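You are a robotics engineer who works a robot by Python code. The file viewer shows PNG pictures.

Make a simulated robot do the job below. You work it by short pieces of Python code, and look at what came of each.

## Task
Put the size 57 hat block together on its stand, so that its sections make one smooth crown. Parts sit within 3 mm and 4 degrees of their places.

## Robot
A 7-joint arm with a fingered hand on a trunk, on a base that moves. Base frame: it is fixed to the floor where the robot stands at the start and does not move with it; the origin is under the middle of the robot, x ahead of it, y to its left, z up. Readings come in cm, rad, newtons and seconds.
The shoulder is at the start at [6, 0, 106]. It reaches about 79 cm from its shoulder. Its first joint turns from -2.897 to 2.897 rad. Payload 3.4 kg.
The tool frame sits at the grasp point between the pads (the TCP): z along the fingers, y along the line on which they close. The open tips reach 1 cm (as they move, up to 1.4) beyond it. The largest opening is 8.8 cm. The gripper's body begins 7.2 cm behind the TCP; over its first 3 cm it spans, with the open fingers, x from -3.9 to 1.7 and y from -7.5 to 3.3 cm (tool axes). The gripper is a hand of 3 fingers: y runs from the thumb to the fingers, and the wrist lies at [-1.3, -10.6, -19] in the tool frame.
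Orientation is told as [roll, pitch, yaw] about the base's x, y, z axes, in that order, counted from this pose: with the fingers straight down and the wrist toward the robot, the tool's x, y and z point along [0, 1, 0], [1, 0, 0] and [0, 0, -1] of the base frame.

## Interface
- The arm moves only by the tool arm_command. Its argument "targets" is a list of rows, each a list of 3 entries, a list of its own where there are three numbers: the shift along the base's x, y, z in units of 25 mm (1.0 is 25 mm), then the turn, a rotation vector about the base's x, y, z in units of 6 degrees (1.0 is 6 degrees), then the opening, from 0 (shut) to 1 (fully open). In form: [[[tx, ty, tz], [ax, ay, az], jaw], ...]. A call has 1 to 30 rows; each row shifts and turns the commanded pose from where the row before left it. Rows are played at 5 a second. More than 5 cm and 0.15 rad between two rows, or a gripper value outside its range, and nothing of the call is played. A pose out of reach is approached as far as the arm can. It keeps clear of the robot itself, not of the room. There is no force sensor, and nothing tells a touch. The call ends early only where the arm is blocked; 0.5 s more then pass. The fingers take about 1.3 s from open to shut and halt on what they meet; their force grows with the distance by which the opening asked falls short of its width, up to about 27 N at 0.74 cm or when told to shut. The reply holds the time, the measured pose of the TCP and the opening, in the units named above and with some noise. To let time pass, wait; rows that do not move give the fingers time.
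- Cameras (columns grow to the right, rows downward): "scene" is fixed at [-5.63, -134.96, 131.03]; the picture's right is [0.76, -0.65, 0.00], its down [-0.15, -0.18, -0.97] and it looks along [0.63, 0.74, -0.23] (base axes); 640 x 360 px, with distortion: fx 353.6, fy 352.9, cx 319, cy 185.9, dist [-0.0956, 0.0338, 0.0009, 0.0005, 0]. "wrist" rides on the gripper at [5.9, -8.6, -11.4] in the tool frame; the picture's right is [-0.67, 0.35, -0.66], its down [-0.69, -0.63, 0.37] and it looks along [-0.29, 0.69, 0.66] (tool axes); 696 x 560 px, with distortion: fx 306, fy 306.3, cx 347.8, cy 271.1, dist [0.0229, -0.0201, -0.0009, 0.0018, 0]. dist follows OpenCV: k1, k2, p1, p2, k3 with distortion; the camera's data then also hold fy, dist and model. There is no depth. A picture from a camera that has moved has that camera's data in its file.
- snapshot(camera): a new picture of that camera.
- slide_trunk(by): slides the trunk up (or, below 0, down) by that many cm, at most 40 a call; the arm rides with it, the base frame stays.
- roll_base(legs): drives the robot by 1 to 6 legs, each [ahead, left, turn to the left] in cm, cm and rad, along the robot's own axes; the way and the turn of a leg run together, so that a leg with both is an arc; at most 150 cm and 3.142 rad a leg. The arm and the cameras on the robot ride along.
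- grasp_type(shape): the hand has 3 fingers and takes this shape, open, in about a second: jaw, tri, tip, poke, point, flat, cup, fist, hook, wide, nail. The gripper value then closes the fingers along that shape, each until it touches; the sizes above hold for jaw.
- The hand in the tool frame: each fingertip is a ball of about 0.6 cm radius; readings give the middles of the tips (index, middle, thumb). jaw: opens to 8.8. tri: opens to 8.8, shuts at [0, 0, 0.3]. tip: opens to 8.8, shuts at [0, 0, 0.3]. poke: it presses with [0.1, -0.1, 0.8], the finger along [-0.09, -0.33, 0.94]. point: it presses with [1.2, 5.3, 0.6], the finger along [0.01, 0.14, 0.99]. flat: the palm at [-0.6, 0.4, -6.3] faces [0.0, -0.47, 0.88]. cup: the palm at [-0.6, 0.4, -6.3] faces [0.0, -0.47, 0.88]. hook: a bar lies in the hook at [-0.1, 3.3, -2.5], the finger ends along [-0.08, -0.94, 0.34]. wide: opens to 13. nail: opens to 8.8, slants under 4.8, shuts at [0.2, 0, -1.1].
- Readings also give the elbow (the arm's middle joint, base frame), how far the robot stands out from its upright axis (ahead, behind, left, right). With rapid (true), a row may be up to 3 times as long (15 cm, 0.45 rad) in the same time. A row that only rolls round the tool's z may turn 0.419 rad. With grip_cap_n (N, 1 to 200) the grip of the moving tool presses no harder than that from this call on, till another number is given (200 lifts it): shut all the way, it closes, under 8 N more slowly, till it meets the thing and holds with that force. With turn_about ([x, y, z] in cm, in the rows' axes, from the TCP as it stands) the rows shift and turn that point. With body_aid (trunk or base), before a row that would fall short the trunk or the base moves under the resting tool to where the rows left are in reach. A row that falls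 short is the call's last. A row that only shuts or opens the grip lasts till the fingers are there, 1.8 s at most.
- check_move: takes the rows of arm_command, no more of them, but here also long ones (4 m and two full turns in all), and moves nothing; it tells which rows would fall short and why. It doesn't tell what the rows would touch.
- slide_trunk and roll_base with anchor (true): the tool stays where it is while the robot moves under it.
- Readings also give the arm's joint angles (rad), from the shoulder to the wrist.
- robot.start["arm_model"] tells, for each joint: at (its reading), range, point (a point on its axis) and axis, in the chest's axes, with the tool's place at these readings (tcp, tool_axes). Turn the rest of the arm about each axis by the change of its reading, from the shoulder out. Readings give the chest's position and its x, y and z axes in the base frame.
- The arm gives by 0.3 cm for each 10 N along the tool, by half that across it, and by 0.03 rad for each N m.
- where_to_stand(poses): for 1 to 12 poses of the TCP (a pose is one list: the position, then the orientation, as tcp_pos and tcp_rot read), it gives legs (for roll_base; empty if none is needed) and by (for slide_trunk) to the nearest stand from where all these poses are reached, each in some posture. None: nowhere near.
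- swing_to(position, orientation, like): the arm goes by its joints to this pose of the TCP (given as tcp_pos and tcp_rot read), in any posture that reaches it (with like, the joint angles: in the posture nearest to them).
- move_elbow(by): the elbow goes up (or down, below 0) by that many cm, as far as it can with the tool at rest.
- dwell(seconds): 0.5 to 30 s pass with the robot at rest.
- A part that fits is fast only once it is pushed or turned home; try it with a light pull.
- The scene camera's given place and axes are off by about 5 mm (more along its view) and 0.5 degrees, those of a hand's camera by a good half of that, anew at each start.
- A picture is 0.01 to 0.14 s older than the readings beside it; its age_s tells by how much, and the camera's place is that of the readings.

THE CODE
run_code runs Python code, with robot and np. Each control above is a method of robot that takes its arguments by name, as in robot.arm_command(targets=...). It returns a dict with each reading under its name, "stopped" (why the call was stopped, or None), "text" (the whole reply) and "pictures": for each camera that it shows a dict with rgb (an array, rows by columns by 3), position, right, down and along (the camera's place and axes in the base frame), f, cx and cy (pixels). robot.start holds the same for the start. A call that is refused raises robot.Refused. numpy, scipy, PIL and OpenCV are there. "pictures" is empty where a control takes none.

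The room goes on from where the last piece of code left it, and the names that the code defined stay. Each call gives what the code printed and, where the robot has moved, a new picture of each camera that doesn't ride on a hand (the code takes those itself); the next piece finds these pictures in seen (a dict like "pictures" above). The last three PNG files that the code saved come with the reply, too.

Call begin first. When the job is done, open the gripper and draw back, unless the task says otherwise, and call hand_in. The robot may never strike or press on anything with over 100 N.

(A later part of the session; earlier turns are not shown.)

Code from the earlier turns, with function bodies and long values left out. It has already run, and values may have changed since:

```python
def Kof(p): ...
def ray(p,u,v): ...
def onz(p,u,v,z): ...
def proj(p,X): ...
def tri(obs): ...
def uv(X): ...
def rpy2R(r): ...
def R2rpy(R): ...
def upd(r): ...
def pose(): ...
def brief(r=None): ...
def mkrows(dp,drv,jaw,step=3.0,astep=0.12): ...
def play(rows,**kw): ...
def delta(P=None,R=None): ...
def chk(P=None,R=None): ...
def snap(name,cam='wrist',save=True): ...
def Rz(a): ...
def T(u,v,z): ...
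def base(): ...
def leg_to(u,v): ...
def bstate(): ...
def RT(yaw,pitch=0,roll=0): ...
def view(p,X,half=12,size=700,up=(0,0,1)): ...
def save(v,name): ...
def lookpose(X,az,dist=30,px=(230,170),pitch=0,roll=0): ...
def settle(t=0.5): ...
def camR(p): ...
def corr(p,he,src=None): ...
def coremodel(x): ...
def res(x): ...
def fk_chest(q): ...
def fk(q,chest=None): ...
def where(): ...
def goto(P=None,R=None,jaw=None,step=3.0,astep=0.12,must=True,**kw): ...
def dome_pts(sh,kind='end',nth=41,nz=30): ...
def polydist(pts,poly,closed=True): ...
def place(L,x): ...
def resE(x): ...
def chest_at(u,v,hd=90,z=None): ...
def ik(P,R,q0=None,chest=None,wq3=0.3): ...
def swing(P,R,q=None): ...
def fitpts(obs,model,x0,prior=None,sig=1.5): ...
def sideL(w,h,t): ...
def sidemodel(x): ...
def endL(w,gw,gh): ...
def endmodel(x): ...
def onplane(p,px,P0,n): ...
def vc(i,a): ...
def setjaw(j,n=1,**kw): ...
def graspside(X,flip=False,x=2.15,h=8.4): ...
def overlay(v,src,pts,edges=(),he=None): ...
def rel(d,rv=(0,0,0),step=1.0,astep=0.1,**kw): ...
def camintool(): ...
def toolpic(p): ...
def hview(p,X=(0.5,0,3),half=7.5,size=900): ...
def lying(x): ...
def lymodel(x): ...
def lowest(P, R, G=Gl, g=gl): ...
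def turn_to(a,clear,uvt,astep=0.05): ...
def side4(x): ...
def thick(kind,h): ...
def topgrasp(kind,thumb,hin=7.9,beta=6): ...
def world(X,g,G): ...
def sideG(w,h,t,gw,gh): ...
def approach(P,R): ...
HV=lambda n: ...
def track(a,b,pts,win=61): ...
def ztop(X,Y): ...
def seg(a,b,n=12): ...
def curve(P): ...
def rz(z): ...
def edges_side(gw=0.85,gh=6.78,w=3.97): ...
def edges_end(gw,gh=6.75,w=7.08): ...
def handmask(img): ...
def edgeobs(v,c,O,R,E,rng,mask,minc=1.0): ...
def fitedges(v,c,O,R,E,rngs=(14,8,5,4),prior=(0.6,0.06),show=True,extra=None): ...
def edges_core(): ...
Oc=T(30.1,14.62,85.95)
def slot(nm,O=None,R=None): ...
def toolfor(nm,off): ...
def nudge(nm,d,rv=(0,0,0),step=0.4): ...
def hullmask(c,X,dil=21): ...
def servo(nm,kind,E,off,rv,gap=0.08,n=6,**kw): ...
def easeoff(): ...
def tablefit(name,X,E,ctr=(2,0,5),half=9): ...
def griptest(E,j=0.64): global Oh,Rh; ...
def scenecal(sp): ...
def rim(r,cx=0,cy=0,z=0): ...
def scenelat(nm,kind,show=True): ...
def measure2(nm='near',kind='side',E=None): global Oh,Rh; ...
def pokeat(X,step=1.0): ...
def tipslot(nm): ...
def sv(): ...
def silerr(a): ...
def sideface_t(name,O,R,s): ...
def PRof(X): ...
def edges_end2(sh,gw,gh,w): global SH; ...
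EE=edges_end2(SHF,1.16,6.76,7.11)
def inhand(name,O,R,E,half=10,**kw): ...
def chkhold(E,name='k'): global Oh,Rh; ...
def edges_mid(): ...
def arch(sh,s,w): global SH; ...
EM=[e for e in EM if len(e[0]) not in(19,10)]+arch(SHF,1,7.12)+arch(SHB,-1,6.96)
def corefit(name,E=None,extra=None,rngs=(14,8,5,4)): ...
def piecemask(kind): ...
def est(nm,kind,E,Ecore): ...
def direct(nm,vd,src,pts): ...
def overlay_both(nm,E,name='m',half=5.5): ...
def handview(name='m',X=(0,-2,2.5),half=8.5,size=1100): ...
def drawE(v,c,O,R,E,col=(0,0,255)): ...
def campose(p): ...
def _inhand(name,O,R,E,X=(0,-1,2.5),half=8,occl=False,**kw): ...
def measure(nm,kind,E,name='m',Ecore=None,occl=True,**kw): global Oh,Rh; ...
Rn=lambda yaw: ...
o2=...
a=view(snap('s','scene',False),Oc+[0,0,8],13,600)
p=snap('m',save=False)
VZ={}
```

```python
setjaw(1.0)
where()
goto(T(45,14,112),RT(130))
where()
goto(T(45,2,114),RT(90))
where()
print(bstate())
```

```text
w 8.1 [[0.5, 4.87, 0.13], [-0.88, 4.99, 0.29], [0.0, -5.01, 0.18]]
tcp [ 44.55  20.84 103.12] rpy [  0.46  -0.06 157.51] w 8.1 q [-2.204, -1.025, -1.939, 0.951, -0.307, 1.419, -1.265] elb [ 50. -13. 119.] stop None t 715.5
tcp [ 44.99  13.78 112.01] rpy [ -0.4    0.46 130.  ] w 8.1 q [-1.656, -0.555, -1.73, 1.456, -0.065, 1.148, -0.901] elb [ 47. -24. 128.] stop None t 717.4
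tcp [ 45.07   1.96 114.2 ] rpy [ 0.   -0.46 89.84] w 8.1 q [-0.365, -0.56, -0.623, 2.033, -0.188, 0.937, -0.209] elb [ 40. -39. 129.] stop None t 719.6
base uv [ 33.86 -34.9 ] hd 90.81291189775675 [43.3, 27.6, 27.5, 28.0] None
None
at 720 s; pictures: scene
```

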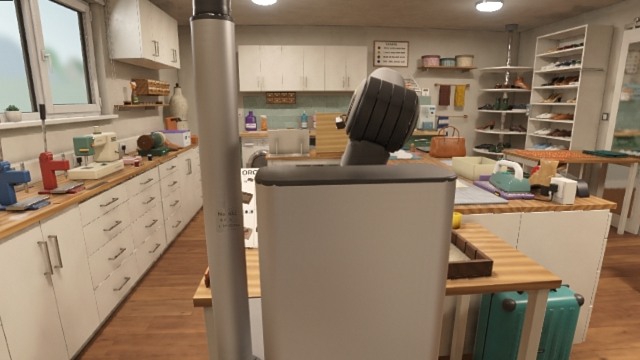

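```python
print(leg_to(66,-37))
r=robot.snapshot(camera="wrist")
from PIL import Image
Image.fromarray(np.asarray(r["pictures"]["wrist"]["rgb"]).astype(np.uint8)).save("final_wrist.png")
```

```text
[-2.5565281923856116, -32.10502779695272, 0.0]
at 722 s; pictures: final_wrist.png
```

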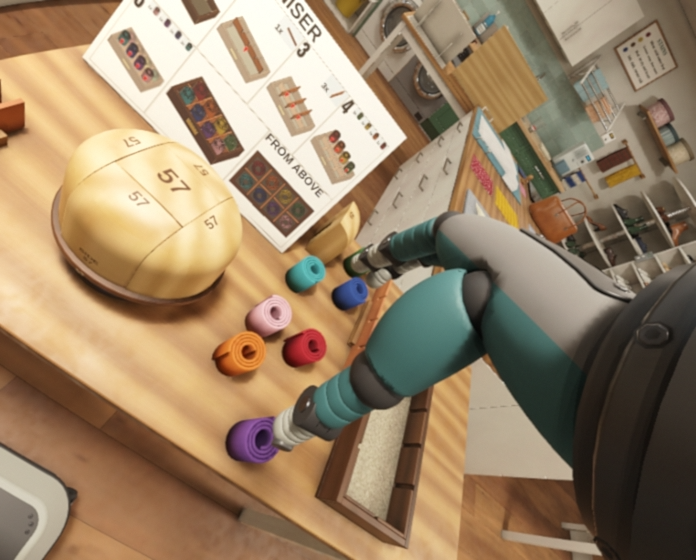

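```python
r=robot.roll_base(legs=[leg_to(66,-37)]);upd(r);print(r['stopped']);bstate();where()
robot.dwell(seconds=2)
p=snap('final_scene','scene',save=False)
v=view(p,T(30.1,14.6,91),half=25,size=800)
save(v,'final_scene_zoom')
```

```text
None
base uv [ 67.15 -36.99] hd 90.35454566165208 [43.3, 27.6, 27.7, 27.4] None
tcp [ 78.26  -0.08 114.1 ] rpy [ 0.   -0.46 89.84] w 8.1 q [-0.367, -0.56, -0.623, 2.032, -0.187, 0.941, -0.211] elb [ 73. -41. 129.] stop None t 726.2
at 729 s; pictures: scene, final_scene_zoom.png
```

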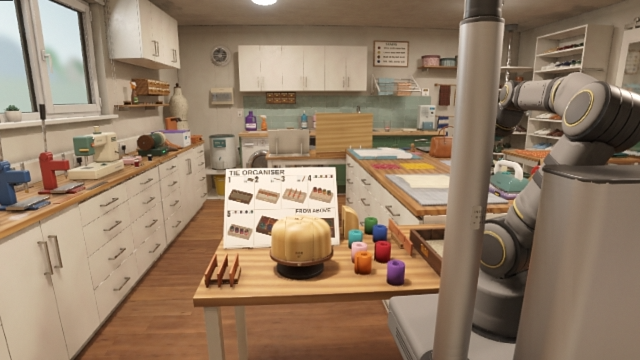

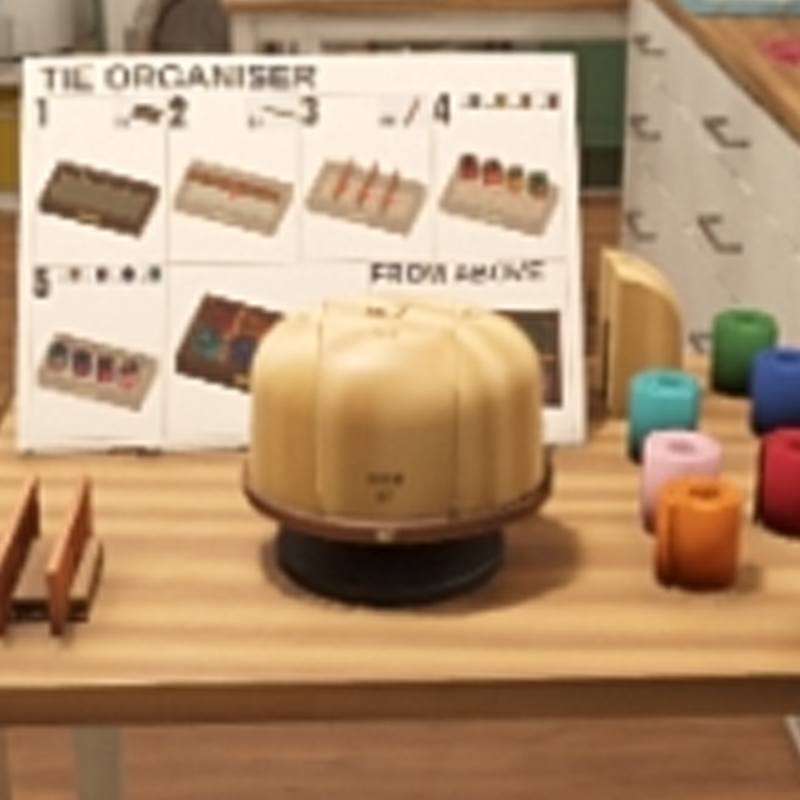

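Request:
hand_in()

```text
Handed in.
```

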